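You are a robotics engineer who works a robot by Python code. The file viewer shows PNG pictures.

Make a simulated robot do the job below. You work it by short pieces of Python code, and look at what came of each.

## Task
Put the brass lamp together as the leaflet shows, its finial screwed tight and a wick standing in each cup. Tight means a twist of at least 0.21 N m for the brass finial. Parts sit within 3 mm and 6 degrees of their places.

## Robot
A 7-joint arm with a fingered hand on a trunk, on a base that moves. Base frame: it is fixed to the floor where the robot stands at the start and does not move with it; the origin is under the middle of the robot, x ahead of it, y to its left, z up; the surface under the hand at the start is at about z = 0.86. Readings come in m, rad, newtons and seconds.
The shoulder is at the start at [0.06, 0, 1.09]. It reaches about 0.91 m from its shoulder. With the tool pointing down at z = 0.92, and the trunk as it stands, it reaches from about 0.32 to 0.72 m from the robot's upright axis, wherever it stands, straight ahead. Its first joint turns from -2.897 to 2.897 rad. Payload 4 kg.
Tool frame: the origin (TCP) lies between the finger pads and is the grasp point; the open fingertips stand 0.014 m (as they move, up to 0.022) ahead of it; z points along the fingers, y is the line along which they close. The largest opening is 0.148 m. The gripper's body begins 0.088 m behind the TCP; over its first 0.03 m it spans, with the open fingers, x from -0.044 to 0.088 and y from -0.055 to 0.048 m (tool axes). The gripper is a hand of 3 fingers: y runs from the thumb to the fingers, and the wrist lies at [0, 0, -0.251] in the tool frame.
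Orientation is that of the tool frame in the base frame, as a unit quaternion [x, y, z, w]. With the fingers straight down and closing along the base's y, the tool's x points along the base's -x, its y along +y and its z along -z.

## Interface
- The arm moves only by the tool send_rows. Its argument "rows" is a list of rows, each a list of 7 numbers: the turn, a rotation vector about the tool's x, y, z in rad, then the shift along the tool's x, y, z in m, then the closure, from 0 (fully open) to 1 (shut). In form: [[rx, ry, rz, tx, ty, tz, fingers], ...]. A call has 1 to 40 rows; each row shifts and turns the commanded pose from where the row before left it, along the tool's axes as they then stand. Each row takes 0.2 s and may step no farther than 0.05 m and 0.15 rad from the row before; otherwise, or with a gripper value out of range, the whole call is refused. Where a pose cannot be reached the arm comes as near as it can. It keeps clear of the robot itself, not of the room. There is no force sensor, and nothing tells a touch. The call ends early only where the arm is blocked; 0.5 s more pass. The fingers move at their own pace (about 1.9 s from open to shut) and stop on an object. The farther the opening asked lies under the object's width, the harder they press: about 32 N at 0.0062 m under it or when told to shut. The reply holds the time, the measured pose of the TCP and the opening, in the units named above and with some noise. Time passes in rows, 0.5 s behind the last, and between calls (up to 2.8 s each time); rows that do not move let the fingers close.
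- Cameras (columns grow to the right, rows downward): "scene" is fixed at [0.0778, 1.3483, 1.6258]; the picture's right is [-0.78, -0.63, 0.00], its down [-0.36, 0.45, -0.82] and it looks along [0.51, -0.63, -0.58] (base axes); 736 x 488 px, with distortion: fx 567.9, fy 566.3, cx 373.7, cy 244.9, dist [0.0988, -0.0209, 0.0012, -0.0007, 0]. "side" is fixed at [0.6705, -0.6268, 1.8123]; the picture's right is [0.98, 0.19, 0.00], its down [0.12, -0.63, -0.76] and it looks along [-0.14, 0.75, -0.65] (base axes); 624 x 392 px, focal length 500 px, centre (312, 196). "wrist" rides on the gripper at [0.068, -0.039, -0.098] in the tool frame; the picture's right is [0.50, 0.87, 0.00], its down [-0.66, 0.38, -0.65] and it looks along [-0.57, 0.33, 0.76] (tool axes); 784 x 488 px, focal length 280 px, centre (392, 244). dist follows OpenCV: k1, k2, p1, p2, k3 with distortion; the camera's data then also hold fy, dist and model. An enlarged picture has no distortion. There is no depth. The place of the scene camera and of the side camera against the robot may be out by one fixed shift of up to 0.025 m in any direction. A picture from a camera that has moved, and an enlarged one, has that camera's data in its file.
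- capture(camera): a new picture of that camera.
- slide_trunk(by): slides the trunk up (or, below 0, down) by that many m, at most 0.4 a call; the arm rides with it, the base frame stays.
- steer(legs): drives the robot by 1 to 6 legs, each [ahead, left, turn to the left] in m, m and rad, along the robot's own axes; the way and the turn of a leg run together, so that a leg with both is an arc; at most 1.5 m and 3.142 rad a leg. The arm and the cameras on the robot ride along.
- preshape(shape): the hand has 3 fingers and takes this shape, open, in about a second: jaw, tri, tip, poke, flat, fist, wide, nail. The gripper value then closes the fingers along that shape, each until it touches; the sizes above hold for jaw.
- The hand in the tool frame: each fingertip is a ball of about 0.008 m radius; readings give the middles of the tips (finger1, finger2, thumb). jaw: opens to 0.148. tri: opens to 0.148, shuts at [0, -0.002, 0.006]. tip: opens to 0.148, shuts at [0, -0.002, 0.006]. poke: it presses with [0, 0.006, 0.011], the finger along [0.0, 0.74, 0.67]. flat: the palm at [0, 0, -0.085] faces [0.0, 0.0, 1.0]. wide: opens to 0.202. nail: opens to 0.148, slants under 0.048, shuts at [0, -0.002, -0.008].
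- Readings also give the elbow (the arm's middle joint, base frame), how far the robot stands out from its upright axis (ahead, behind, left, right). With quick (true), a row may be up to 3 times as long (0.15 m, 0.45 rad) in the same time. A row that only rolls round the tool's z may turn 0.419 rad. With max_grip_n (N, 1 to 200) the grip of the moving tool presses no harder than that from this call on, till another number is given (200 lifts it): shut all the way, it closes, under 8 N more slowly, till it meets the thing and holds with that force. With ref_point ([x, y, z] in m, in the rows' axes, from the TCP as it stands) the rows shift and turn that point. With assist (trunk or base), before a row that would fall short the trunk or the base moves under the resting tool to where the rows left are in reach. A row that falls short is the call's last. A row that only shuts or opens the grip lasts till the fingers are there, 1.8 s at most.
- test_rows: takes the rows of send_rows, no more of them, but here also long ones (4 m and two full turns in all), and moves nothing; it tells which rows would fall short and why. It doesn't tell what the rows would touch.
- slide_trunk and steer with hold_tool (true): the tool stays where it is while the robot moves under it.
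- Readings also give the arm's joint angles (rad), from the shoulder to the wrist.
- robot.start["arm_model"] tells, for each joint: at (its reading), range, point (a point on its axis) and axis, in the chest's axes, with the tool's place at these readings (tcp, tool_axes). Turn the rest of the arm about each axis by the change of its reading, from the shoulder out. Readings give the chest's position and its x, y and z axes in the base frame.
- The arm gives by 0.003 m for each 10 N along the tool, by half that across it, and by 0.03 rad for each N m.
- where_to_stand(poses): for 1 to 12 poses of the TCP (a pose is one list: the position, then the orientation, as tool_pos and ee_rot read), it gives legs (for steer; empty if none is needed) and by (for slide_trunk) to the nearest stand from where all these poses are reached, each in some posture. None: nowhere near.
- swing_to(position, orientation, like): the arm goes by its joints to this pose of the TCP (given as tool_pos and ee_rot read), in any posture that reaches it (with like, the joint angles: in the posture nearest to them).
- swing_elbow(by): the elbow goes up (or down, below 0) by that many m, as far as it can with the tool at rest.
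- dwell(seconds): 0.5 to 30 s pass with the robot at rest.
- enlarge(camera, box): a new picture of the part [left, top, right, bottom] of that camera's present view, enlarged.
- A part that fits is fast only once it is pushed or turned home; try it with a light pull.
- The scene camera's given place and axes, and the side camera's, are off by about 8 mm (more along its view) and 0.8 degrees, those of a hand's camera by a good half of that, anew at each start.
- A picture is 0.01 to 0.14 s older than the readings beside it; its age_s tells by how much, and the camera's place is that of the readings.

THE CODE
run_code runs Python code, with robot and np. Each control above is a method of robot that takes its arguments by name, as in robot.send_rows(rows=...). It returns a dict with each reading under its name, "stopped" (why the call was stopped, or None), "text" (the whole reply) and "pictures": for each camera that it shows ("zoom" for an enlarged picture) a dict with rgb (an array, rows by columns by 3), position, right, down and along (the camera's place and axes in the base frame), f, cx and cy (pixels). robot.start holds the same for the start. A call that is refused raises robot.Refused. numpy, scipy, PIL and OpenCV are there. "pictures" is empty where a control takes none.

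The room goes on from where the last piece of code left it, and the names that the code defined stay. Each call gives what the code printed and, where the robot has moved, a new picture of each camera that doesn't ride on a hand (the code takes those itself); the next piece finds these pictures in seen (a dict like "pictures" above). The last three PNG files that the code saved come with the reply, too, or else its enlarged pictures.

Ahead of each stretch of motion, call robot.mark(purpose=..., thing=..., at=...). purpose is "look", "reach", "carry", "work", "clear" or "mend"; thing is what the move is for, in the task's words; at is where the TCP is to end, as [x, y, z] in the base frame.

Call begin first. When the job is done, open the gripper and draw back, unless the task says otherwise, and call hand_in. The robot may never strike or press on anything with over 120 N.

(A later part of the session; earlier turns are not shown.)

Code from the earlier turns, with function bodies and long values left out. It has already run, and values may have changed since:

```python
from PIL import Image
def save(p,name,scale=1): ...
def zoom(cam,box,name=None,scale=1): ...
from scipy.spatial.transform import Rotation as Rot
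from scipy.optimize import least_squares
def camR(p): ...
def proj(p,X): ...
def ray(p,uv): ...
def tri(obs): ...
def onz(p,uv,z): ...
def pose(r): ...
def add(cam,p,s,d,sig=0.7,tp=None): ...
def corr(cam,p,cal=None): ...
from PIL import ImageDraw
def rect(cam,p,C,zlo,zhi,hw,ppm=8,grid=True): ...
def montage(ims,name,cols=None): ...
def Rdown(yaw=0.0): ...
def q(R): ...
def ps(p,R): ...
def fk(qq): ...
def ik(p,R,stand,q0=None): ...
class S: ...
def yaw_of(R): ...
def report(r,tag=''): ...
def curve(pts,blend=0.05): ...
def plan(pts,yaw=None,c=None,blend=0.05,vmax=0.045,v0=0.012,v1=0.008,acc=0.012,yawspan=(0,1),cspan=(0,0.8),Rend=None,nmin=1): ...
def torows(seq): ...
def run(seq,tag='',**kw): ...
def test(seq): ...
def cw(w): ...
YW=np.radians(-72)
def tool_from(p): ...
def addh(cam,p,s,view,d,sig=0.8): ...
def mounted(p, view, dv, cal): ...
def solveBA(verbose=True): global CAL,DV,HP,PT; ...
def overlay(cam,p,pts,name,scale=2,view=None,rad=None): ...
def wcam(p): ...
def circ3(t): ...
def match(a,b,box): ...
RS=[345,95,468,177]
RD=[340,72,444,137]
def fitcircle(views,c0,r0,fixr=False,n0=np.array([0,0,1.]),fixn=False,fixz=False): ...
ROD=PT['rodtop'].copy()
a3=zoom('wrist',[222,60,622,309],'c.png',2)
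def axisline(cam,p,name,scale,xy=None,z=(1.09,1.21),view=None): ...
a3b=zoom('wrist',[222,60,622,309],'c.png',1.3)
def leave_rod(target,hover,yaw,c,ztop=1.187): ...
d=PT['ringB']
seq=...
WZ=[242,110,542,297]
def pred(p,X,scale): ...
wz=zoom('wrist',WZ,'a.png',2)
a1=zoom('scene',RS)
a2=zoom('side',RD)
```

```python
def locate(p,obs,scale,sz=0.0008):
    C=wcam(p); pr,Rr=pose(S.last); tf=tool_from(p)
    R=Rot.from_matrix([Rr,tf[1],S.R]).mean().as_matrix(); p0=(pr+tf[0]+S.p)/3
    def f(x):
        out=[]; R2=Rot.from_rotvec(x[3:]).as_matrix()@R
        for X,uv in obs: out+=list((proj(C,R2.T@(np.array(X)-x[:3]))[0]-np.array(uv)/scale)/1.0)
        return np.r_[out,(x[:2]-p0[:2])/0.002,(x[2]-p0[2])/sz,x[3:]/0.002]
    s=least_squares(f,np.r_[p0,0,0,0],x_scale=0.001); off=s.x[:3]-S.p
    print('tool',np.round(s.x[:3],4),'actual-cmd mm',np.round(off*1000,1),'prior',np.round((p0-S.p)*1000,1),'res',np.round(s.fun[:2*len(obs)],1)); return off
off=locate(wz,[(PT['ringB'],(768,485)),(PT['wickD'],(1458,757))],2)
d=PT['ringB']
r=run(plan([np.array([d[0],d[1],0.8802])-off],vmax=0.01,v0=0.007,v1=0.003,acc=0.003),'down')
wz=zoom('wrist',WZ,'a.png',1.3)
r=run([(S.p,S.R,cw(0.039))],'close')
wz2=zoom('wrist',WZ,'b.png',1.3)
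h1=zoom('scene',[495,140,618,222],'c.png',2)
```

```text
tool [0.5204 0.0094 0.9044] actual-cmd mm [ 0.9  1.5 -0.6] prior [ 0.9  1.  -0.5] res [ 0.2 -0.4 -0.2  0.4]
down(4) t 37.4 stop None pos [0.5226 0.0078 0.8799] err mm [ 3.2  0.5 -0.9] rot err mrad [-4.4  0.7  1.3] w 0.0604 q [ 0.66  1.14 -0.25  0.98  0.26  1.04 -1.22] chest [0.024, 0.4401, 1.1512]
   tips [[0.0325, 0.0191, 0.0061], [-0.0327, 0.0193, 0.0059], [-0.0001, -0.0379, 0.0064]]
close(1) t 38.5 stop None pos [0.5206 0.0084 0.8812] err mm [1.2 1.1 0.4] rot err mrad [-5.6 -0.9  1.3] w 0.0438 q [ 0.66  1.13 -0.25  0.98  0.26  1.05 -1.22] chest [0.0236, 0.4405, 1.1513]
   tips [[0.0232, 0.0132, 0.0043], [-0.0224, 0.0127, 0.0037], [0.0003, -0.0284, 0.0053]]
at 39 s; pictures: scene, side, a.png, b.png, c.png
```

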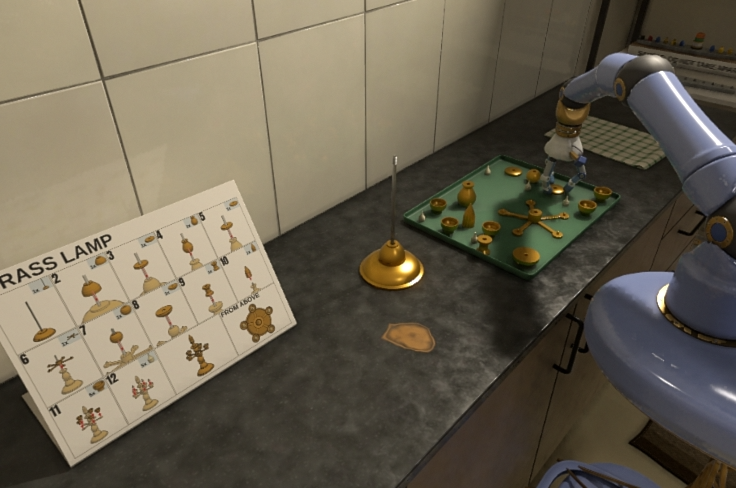

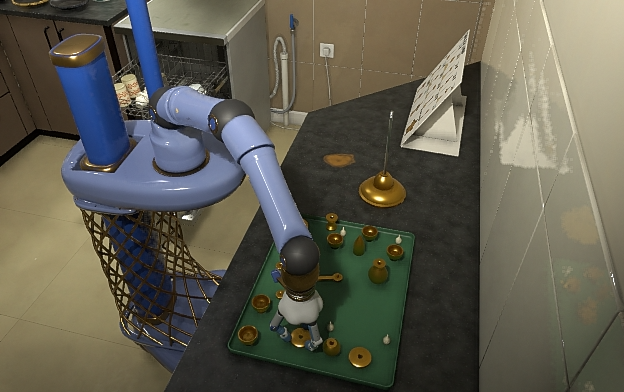

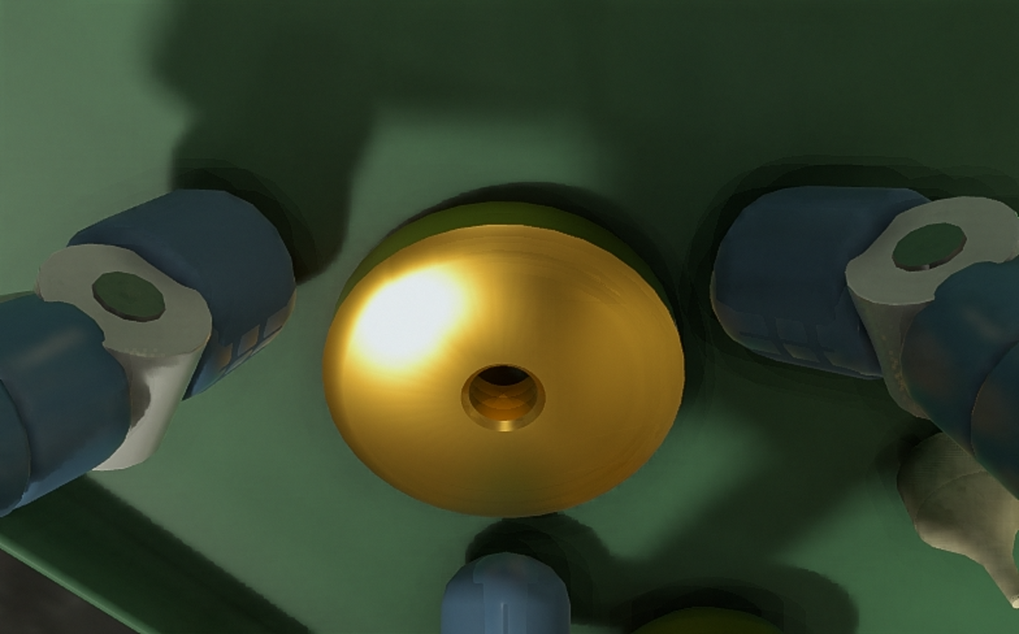

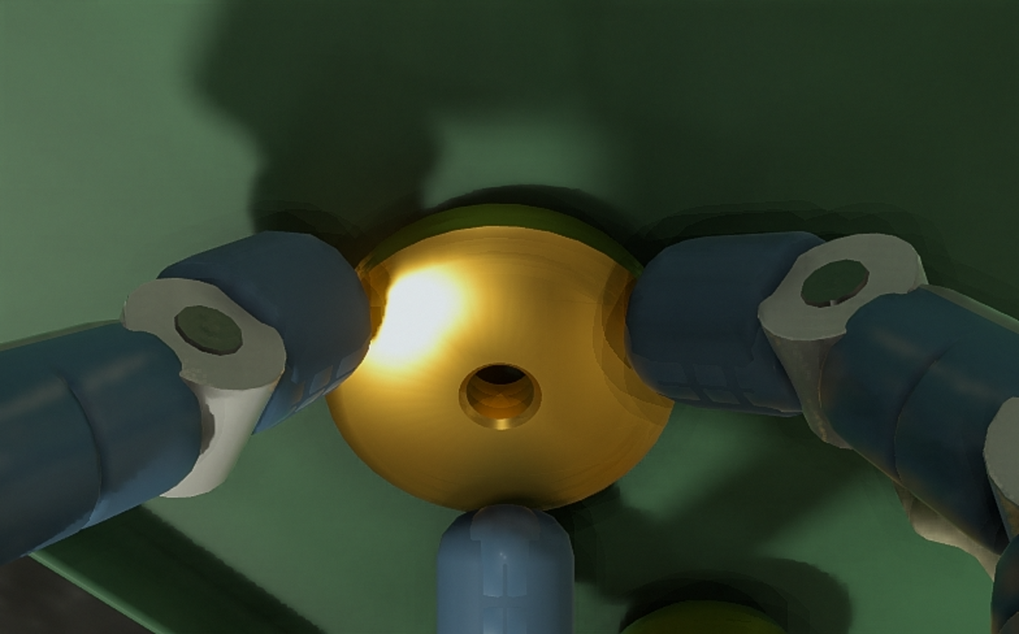

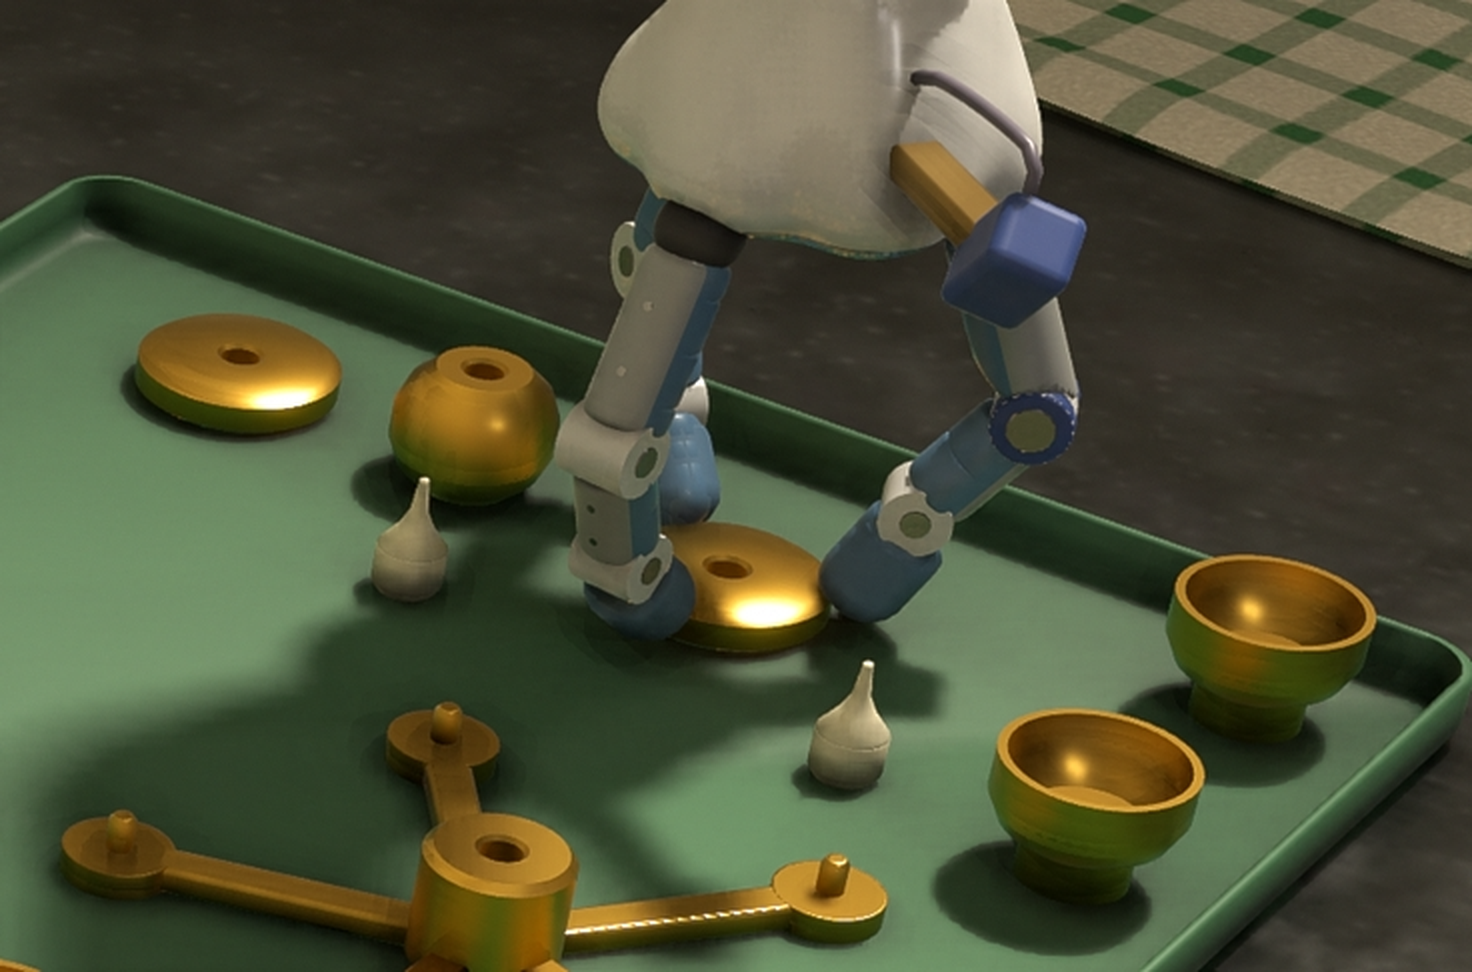

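```python
Pn=np.array([0.5203,0.0088,0.881]); tips=[Pn+S.R@np.array(t) for t in S.last['fingertips']]
print(np.round(tips,4))
h2=zoom('side',[255,300,359,365])
montage([rect('scene',h1,tips[2],0.855,0.905,0.022,11),rect('scene',h1,tips[0],0.855,0.905,0.022,11),rect('scene',h1,tips[1],0.855,0.905,0.022,11)],'a.png')
overlay('side',h2,tips,'b.png',2.4,rad=0.008); overlay('scene',h1,tips,'c.png',2,rad=0.008)
```

```text
[[ 5.257e-01  3.490e-02  8.767e-01]
 [ 5.393e-01 -8.600e-03  8.773e-01]
 [ 4.932e-01  3.000e-04  8.757e-01]]
at 39 s; pictures: a.png, b.png, c.png
```

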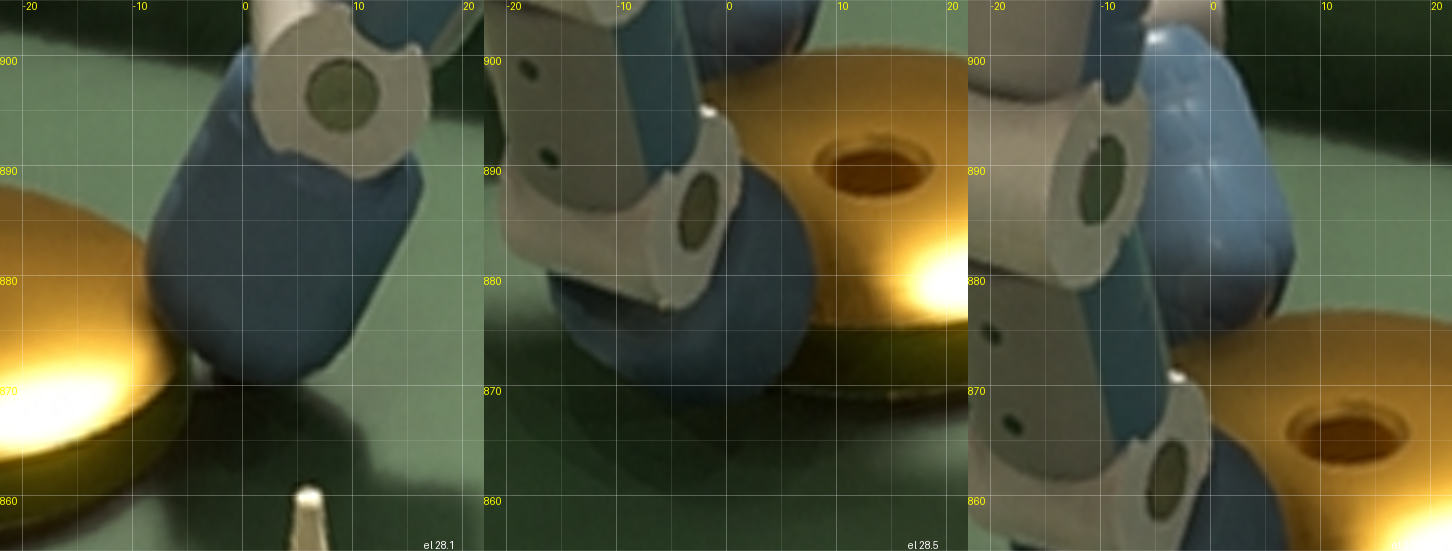

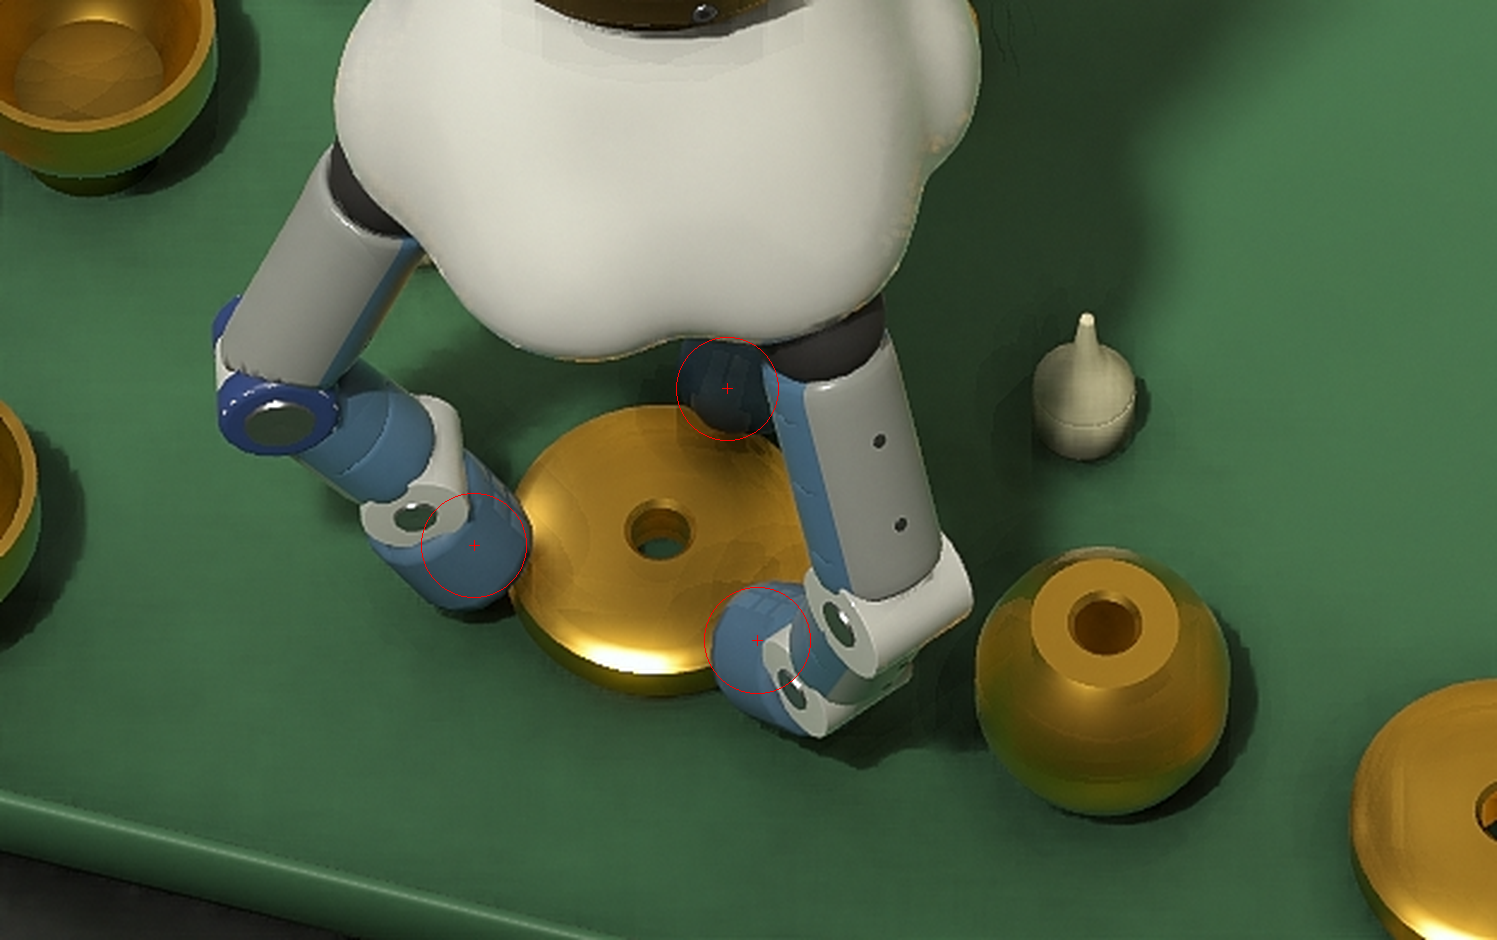

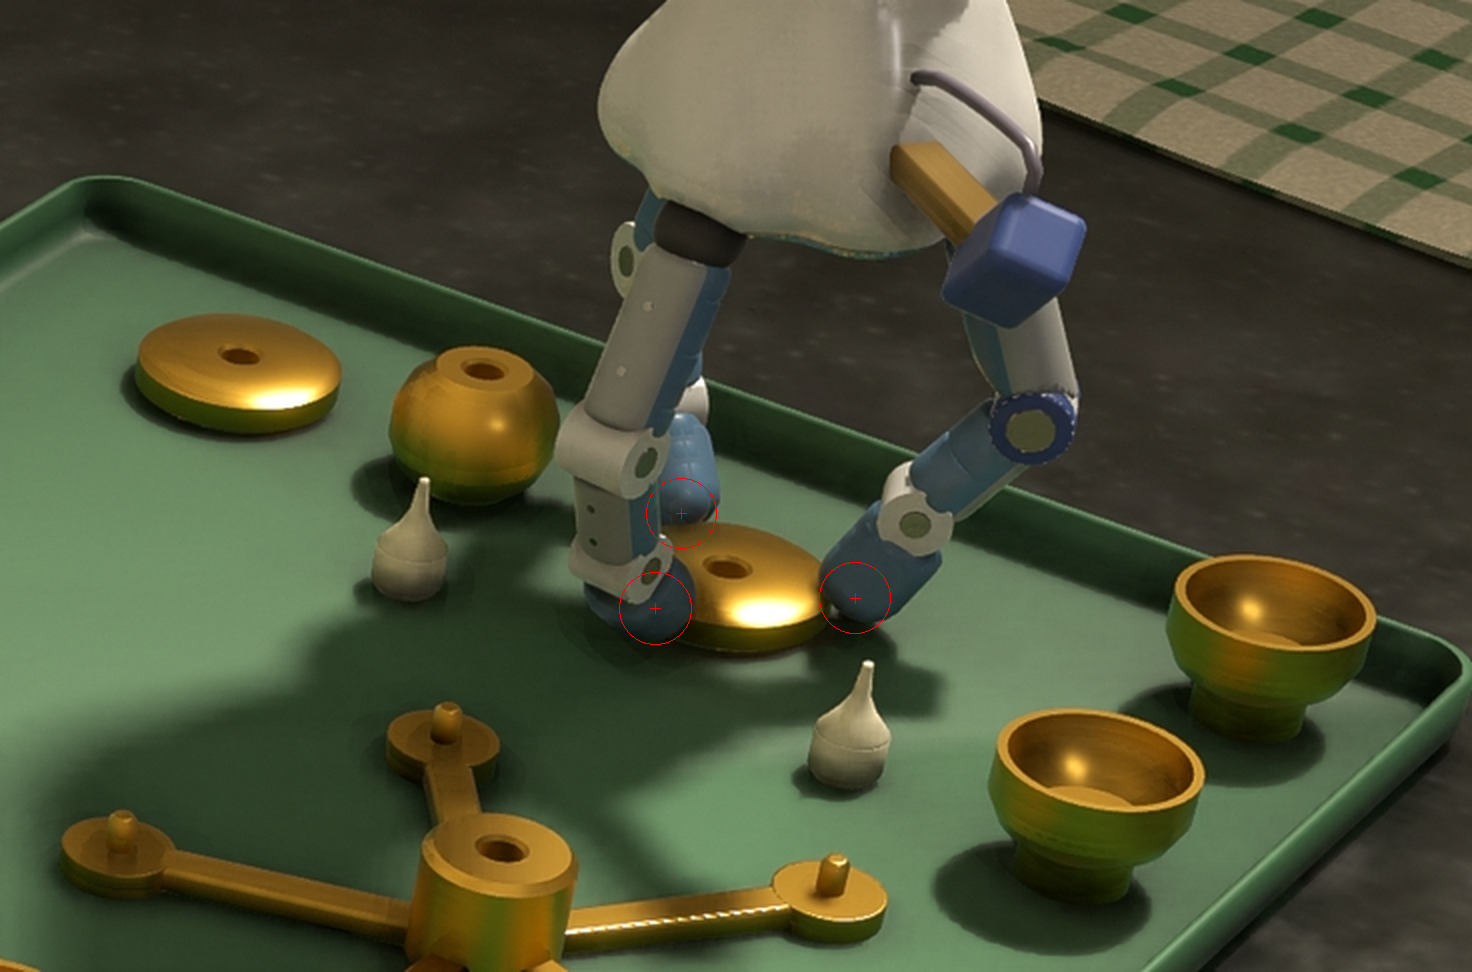

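```python
def wworld(p,P,R):
    C=wcam(p); q_=dict(C); q_['position']=P+R@C['position']
    for k in('right','down','along'): q_[k]=R@C[k]
    return q_
Cw=wworld(wz2,Pn,S.R); Cs=corr('scene',h1); Cd=corr('side',h2)
for n,a,b in [('th',(208,329),(913,525)),('f1',(835,283),(651,571))]:
    X,e=tri([(Cw,np.array(a)/1.3),(Cs,np.array(b)/2)]); Xt=S.R.T@(X-Pn); print(n,np.round(X,4),'tool',np.round(Xt*1000,1),np.round(np.array(e)*1000,2))
X,e=tri([(Cw,np.array((500,396))/1.3),(Cs,np.array((727,567))/2),(Cd,np.array((660,529))/2.4)]); print('hole',X,e)
print(np.round(np.array([HP[v] for v in sorted(HP)])*1000,1))
overlay('scene',h1,tips,'c.png',2,rad=0.008)
im=Image.fromarray(np.asarray(wz2['rgb']).astype(np.uint8)).resize((1568,976),Image.LANCZOS); dr=ImageDraw.Draw(im); C=wcam(wz2)
for t in S.last['fingertips']:
    u,v=proj(C,np.array(t))[0]*2; rr=0.008*2*C['f']/((np.array(t)-C['position'])@C['along']); dr.ellipse([u-rr,v-rr,u+rr,v+rr],outline=(255,0,0))
im.save('a.png')
```

```text
th [0.4816 0.0075 0.9016] tool [ 10.7 -37.2 -20.6] [0.38 0.38]
f1 [0.5216 0.0527 0.895 ] tool [ 41.4  14.8 -14. ] [0.77 0.77]
hole [0.52026967 0.00855601 0.87644489] [np.float64(0.0011898023386360433), np.float64(0.001068939227379952), np.float64(0.0004394230341325453)]
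[[ 78.  -18.1  66.5 -50.1  77.9 -18.5  65.6 -50.2]
 [ 57.6 -14.6  63.4 -48.   50.6 -18.3  64.2 -49.7]
 [ 77.6 -18.2  66.4 -50.1  74.3 -17.8  66.3 -50.9]
 [ 47.  -12.5  56.8 -44.9  39.7 -17.7  58.9 -45.9]]
at 39 s; pictures: c.png, a.png
```

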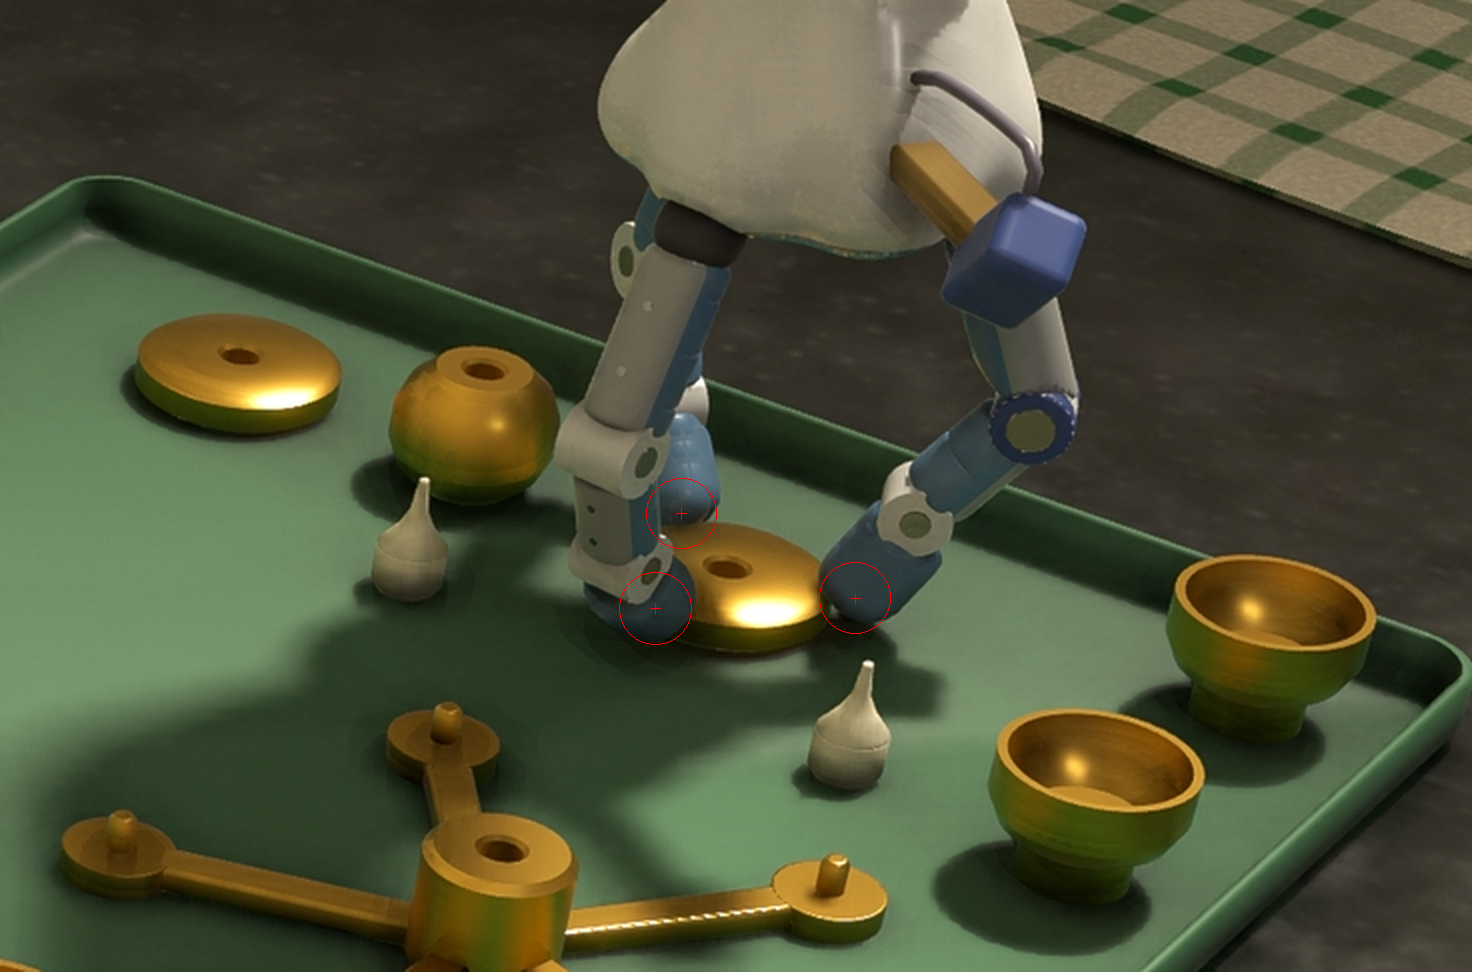

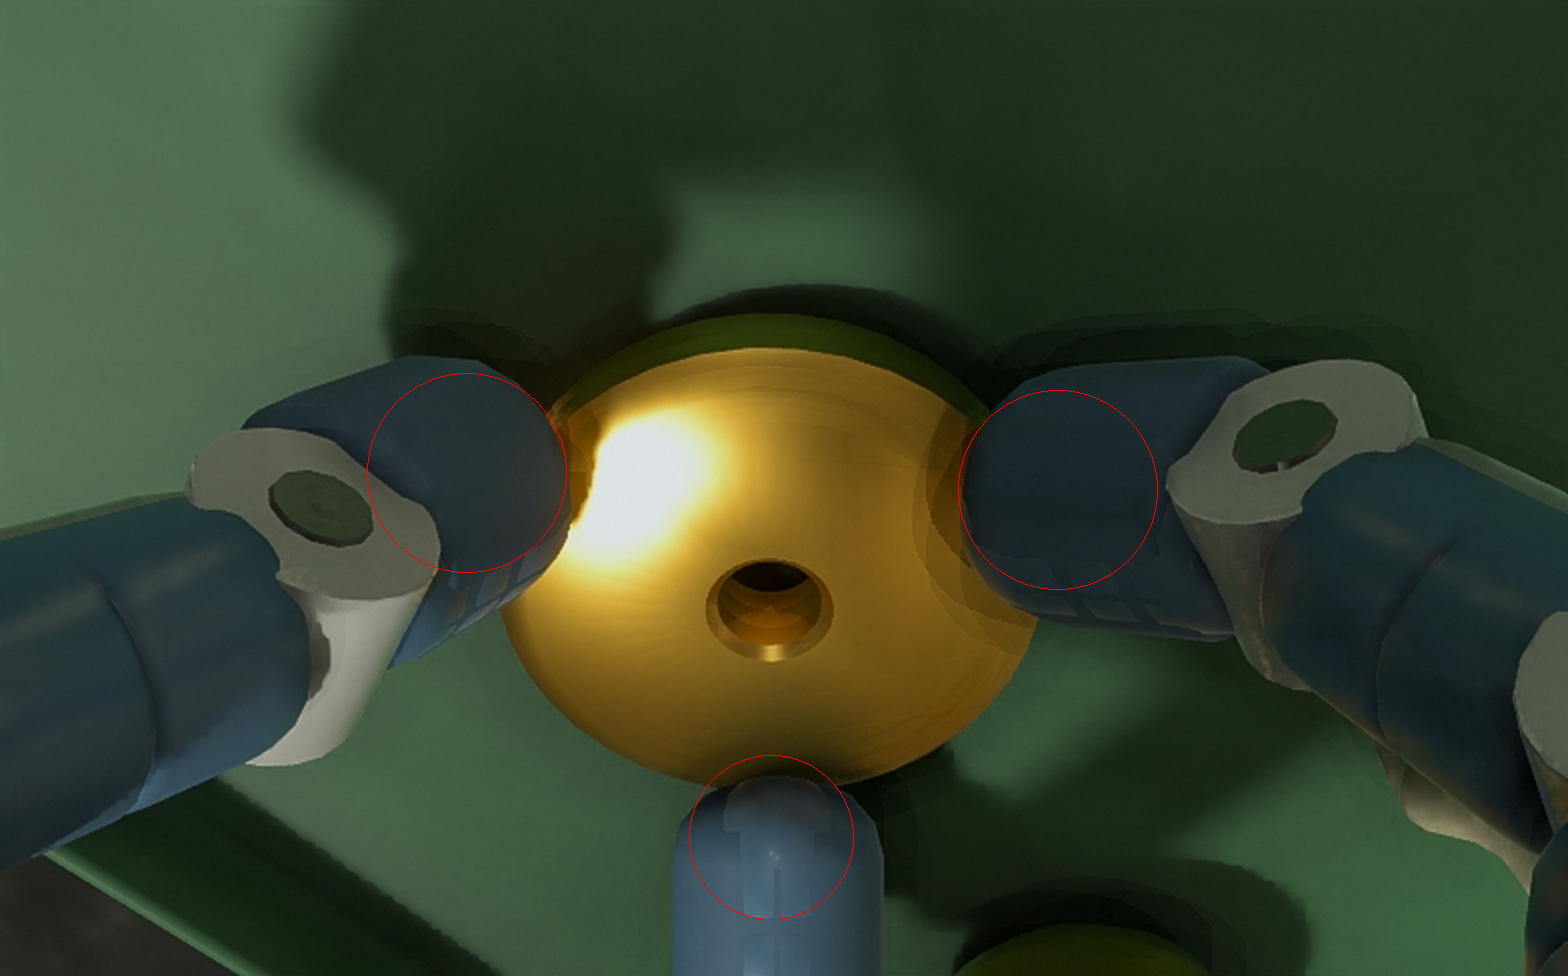

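```python
robot.mark(purpose='mend',thing='ring (step 3)',at=[0.5203,0.0088,0.877])
r=run([(S.p,S.R,cw(0.056)),(S.p,S.R,cw(0.056)),(S.p-[0,0,0.002],S.R,cw(0.056)),(S.p-[0,0,0.0038],S.R,cw(0.056))],'lower')
wz3=zoom('wrist',WZ,'a.png',1.3)
h1=zoom('scene',[495,140,618,222],'c.png',2)
print(match(wz,wz3,(345,270,430,340)))
for dz in (0,0.001,0.002,0.003,0.004): print(dz,proj(wcam(wz),np.array([0,0,0.004-dz]))[0])
```

```text
lower(4) t 40.4 stop None pos [0.5233 0.0084 0.8779] err mm [3.9 1.1 0.9] rot err mrad [-4.4  0.7  1.3] w 0.0556 q [ 0.67  1.14 -0.24  0.98  0.26  1.04 -1.22] chest [0.0236, 0.4406, 1.1513]
   tips [[0.0313, 0.0181, 0.0058], [-0.0311, 0.0173, 0.0066], [0.0006, -0.0353, 0.0057]]
(-3, 9, 0.99)
0 [386.08246395 312.80830777]
0.001 [386.04383475 316.36950382]
0.002 [386.0047321  319.97434592]
0.003 [385.96514726 323.6236414 ]
0.004 [385.92507125 327.31821763]
at 40 s; pictures: scene, side, a.png, c.png
```

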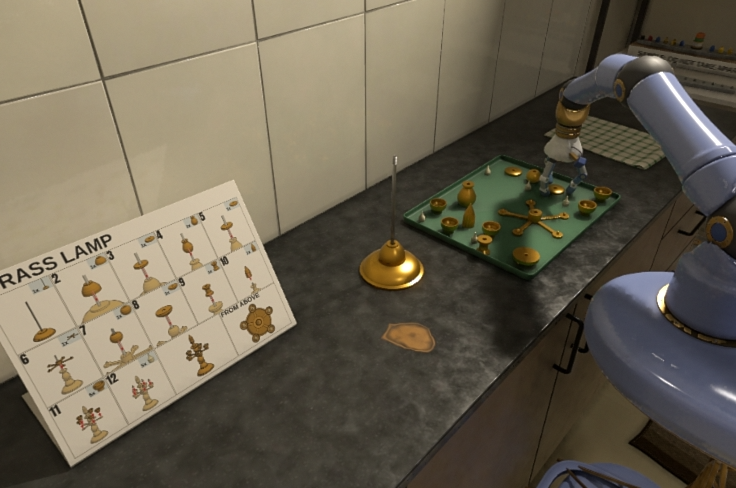

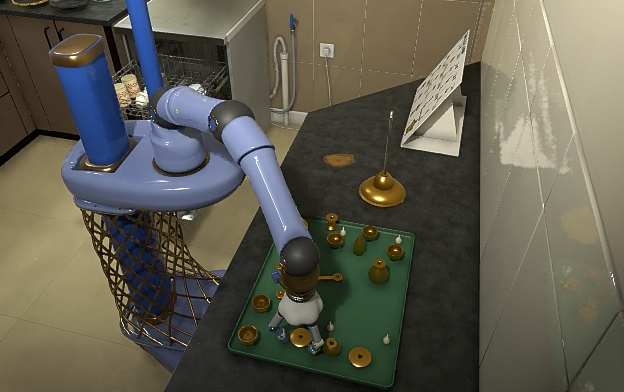

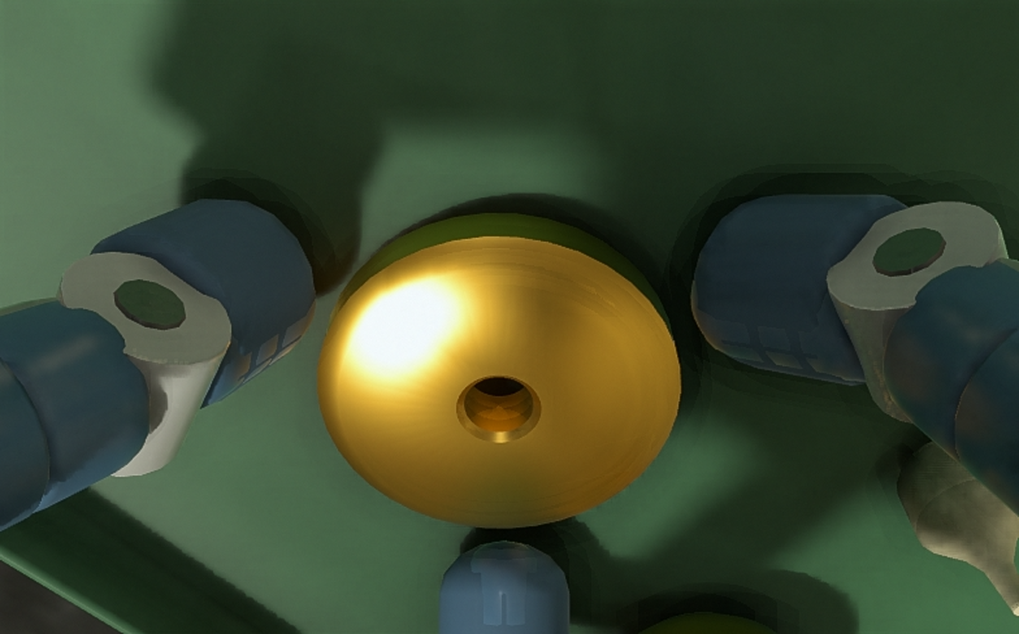

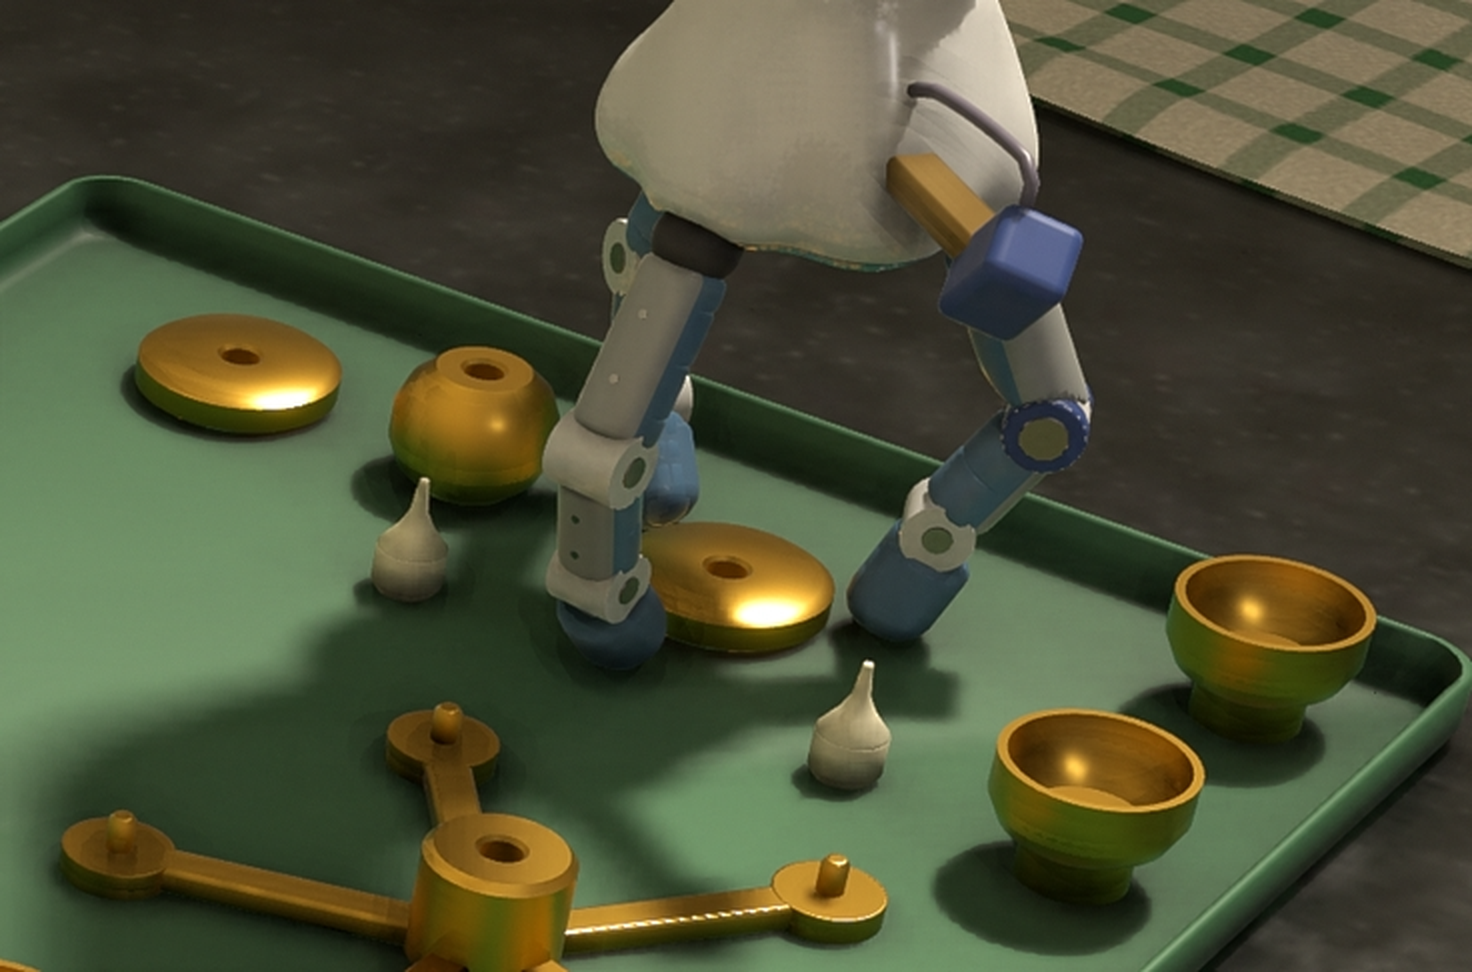

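```python
r=run([(S.p,S.R,cw(0.0395))],'close')
wz2=zoom('wrist',WZ,'a.png',1.3)
robot.mark(purpose='carry',thing='ring (step 3)',at=[0.653,0.556,1.068])
r=run([(S.p+[0,0,z],S.R,S.c) for z in (0.003,0.008,0.016)],'lift')
wz3=zoom('wrist',WZ,'b.png',1.3)
h1=zoom('scene',[495,140,618,222],'c.png',2)
print(match(wz2,wz3,(345,270,430,350)))
```

```text
close(1) t 41.3 stop None pos [0.5214 0.0077 0.8784] err mm [2.  0.4 1.4] rot err mrad [-2.4 -3.2 -0.4] w 0.0438 q [ 0.67  1.14 -0.24  0.98  0.26  1.04 -1.22] chest [0.0237, 0.4404, 1.1512]
   tips [[0.025, 0.0152, 0.0053], [-0.0243, 0.0139, 0.005], [0.0004, -0.0274, 0.0058]]
lift(3) t 42.4 stop None pos [0.5213 0.0076 0.8916] err mm [ 1.9  0.3 -1.4] rot err mrad [-2.4 -3.2  2.4] w 0.0404 q [ 0.67  1.11 -0.24  0.99  0.25  1.06 -1.22] chest [0.0241, 0.44, 1.1511]
   tips [[0.0216, 0.0125, 0.004], [-0.0205, 0.011, 0.0043], [-0.0003, -0.0228, 0.0036]]
(-10, -19, 0.96)
at 42 s; pictures: scene, side, a.png, b.png, c.png
```

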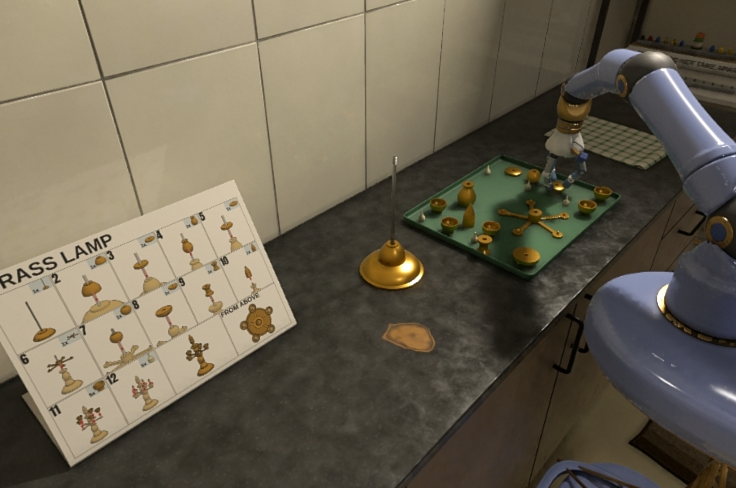

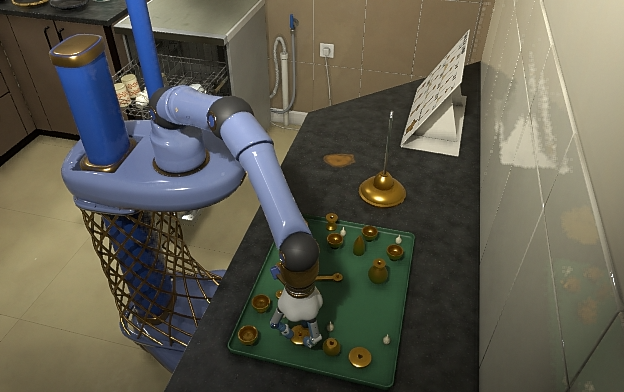

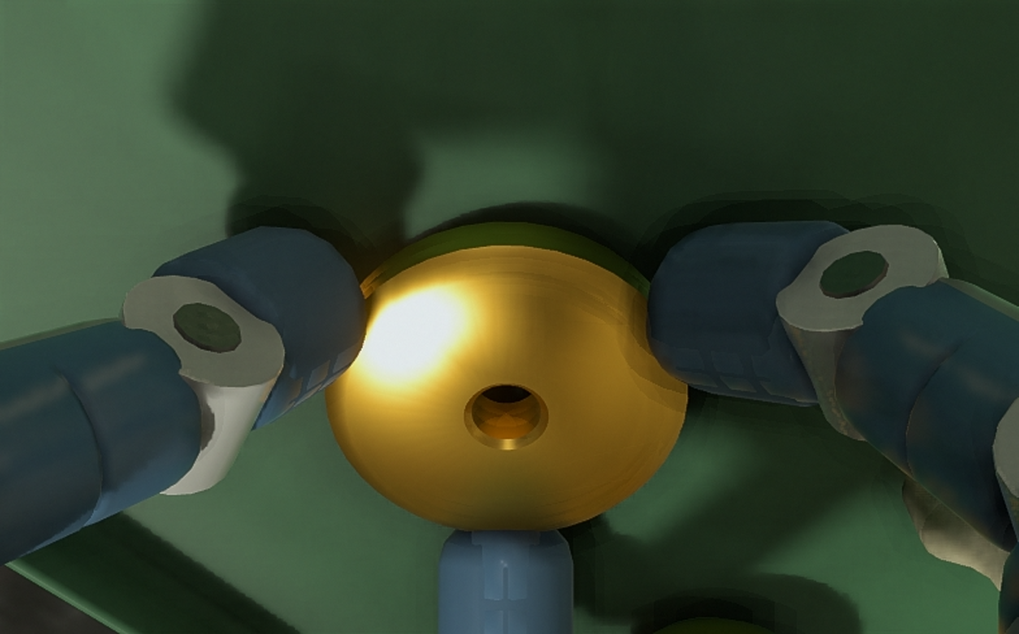

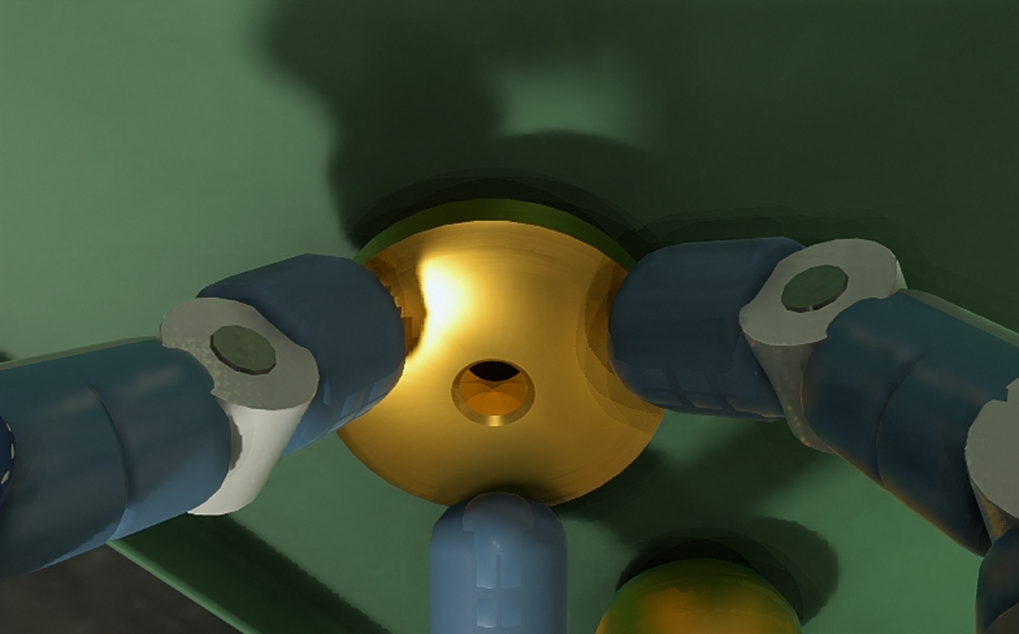

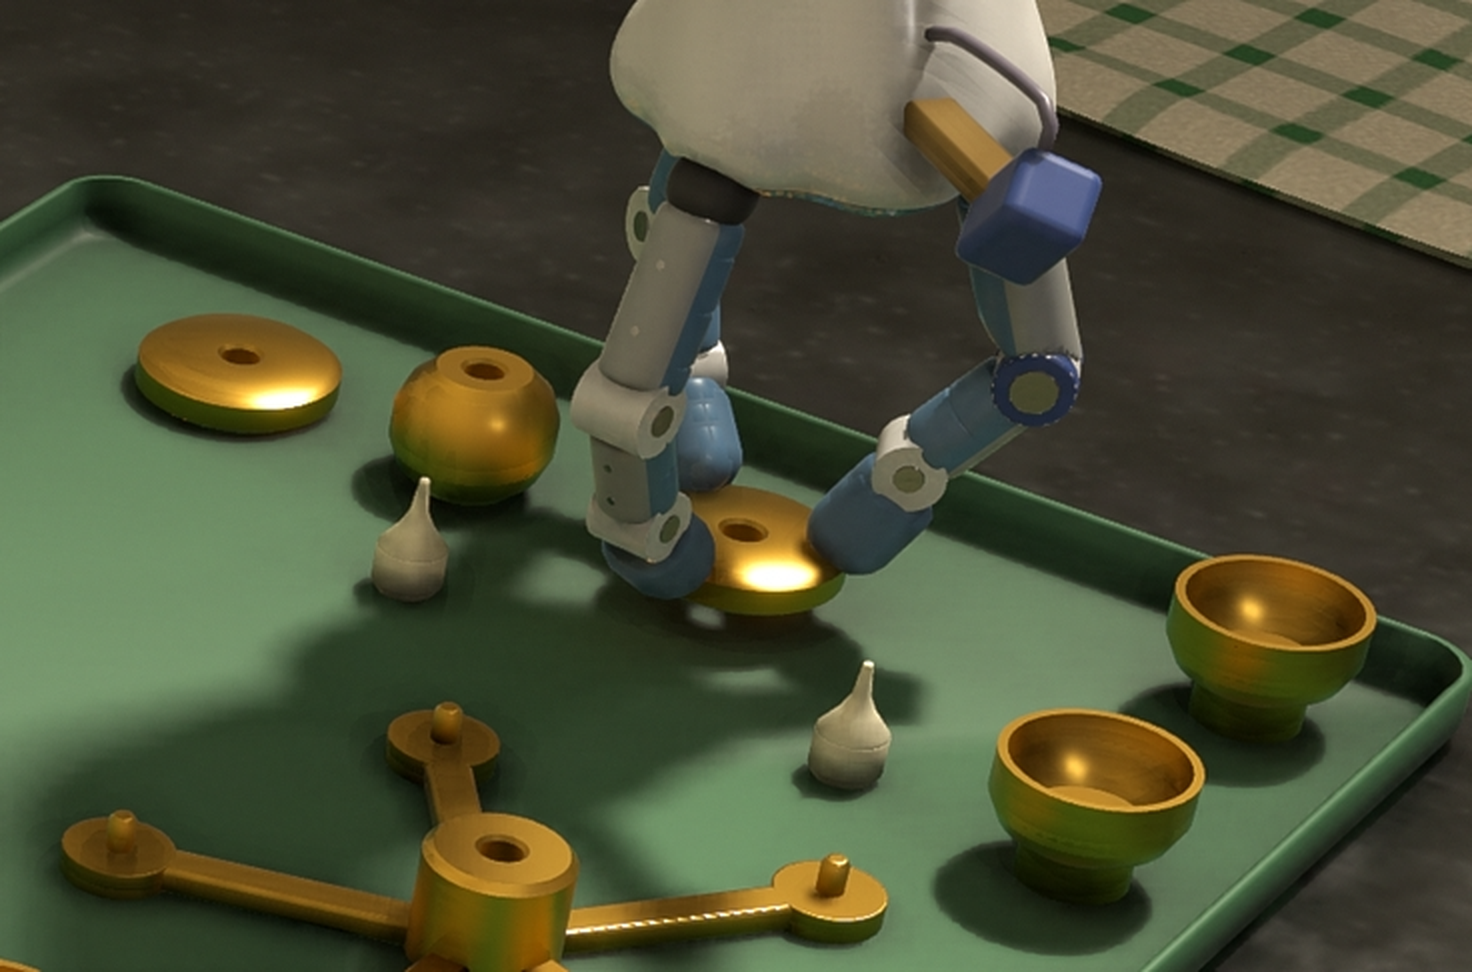

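```python
wz4=zoom('wrist',WZ); print('at rest',match(wz3,wz4,(340,265,420,335)))
r=run([(S.p+[0,0,z],S.R,S.c) for z in (0.008,0.02)],'lift')
wz5=zoom('wrist',WZ,'b.png',1.3); print(match(wz3,wz5,(340,265,420,335)))
h1=zoom('scene',[505,135,608,203],'c.png',2)
h2=zoom('side',[250,290,354,355],'a.png',2.4)
```

```text
at rest (0, 0, 1.0)
lift(2) t 43.3 stop None pos [0.5205 0.0089 0.913 ] err mm [ 1.1  1.6 -0. ] rot err mrad [-2.4 -3.2  2.4] w 0.0389 q [ 0.66  1.08 -0.25  0.99  0.24  1.09 -1.21] chest [0.0239, 0.4402, 1.1512]
   tips [[0.0236, 0.0137, 0.0059], [-0.0238, 0.0133, 0.0062], [0.0, -0.0264, 0.006]]
(-4, -82, 0.81)
at 43 s; pictures: scene, side, b.png, c.png, a.png
```

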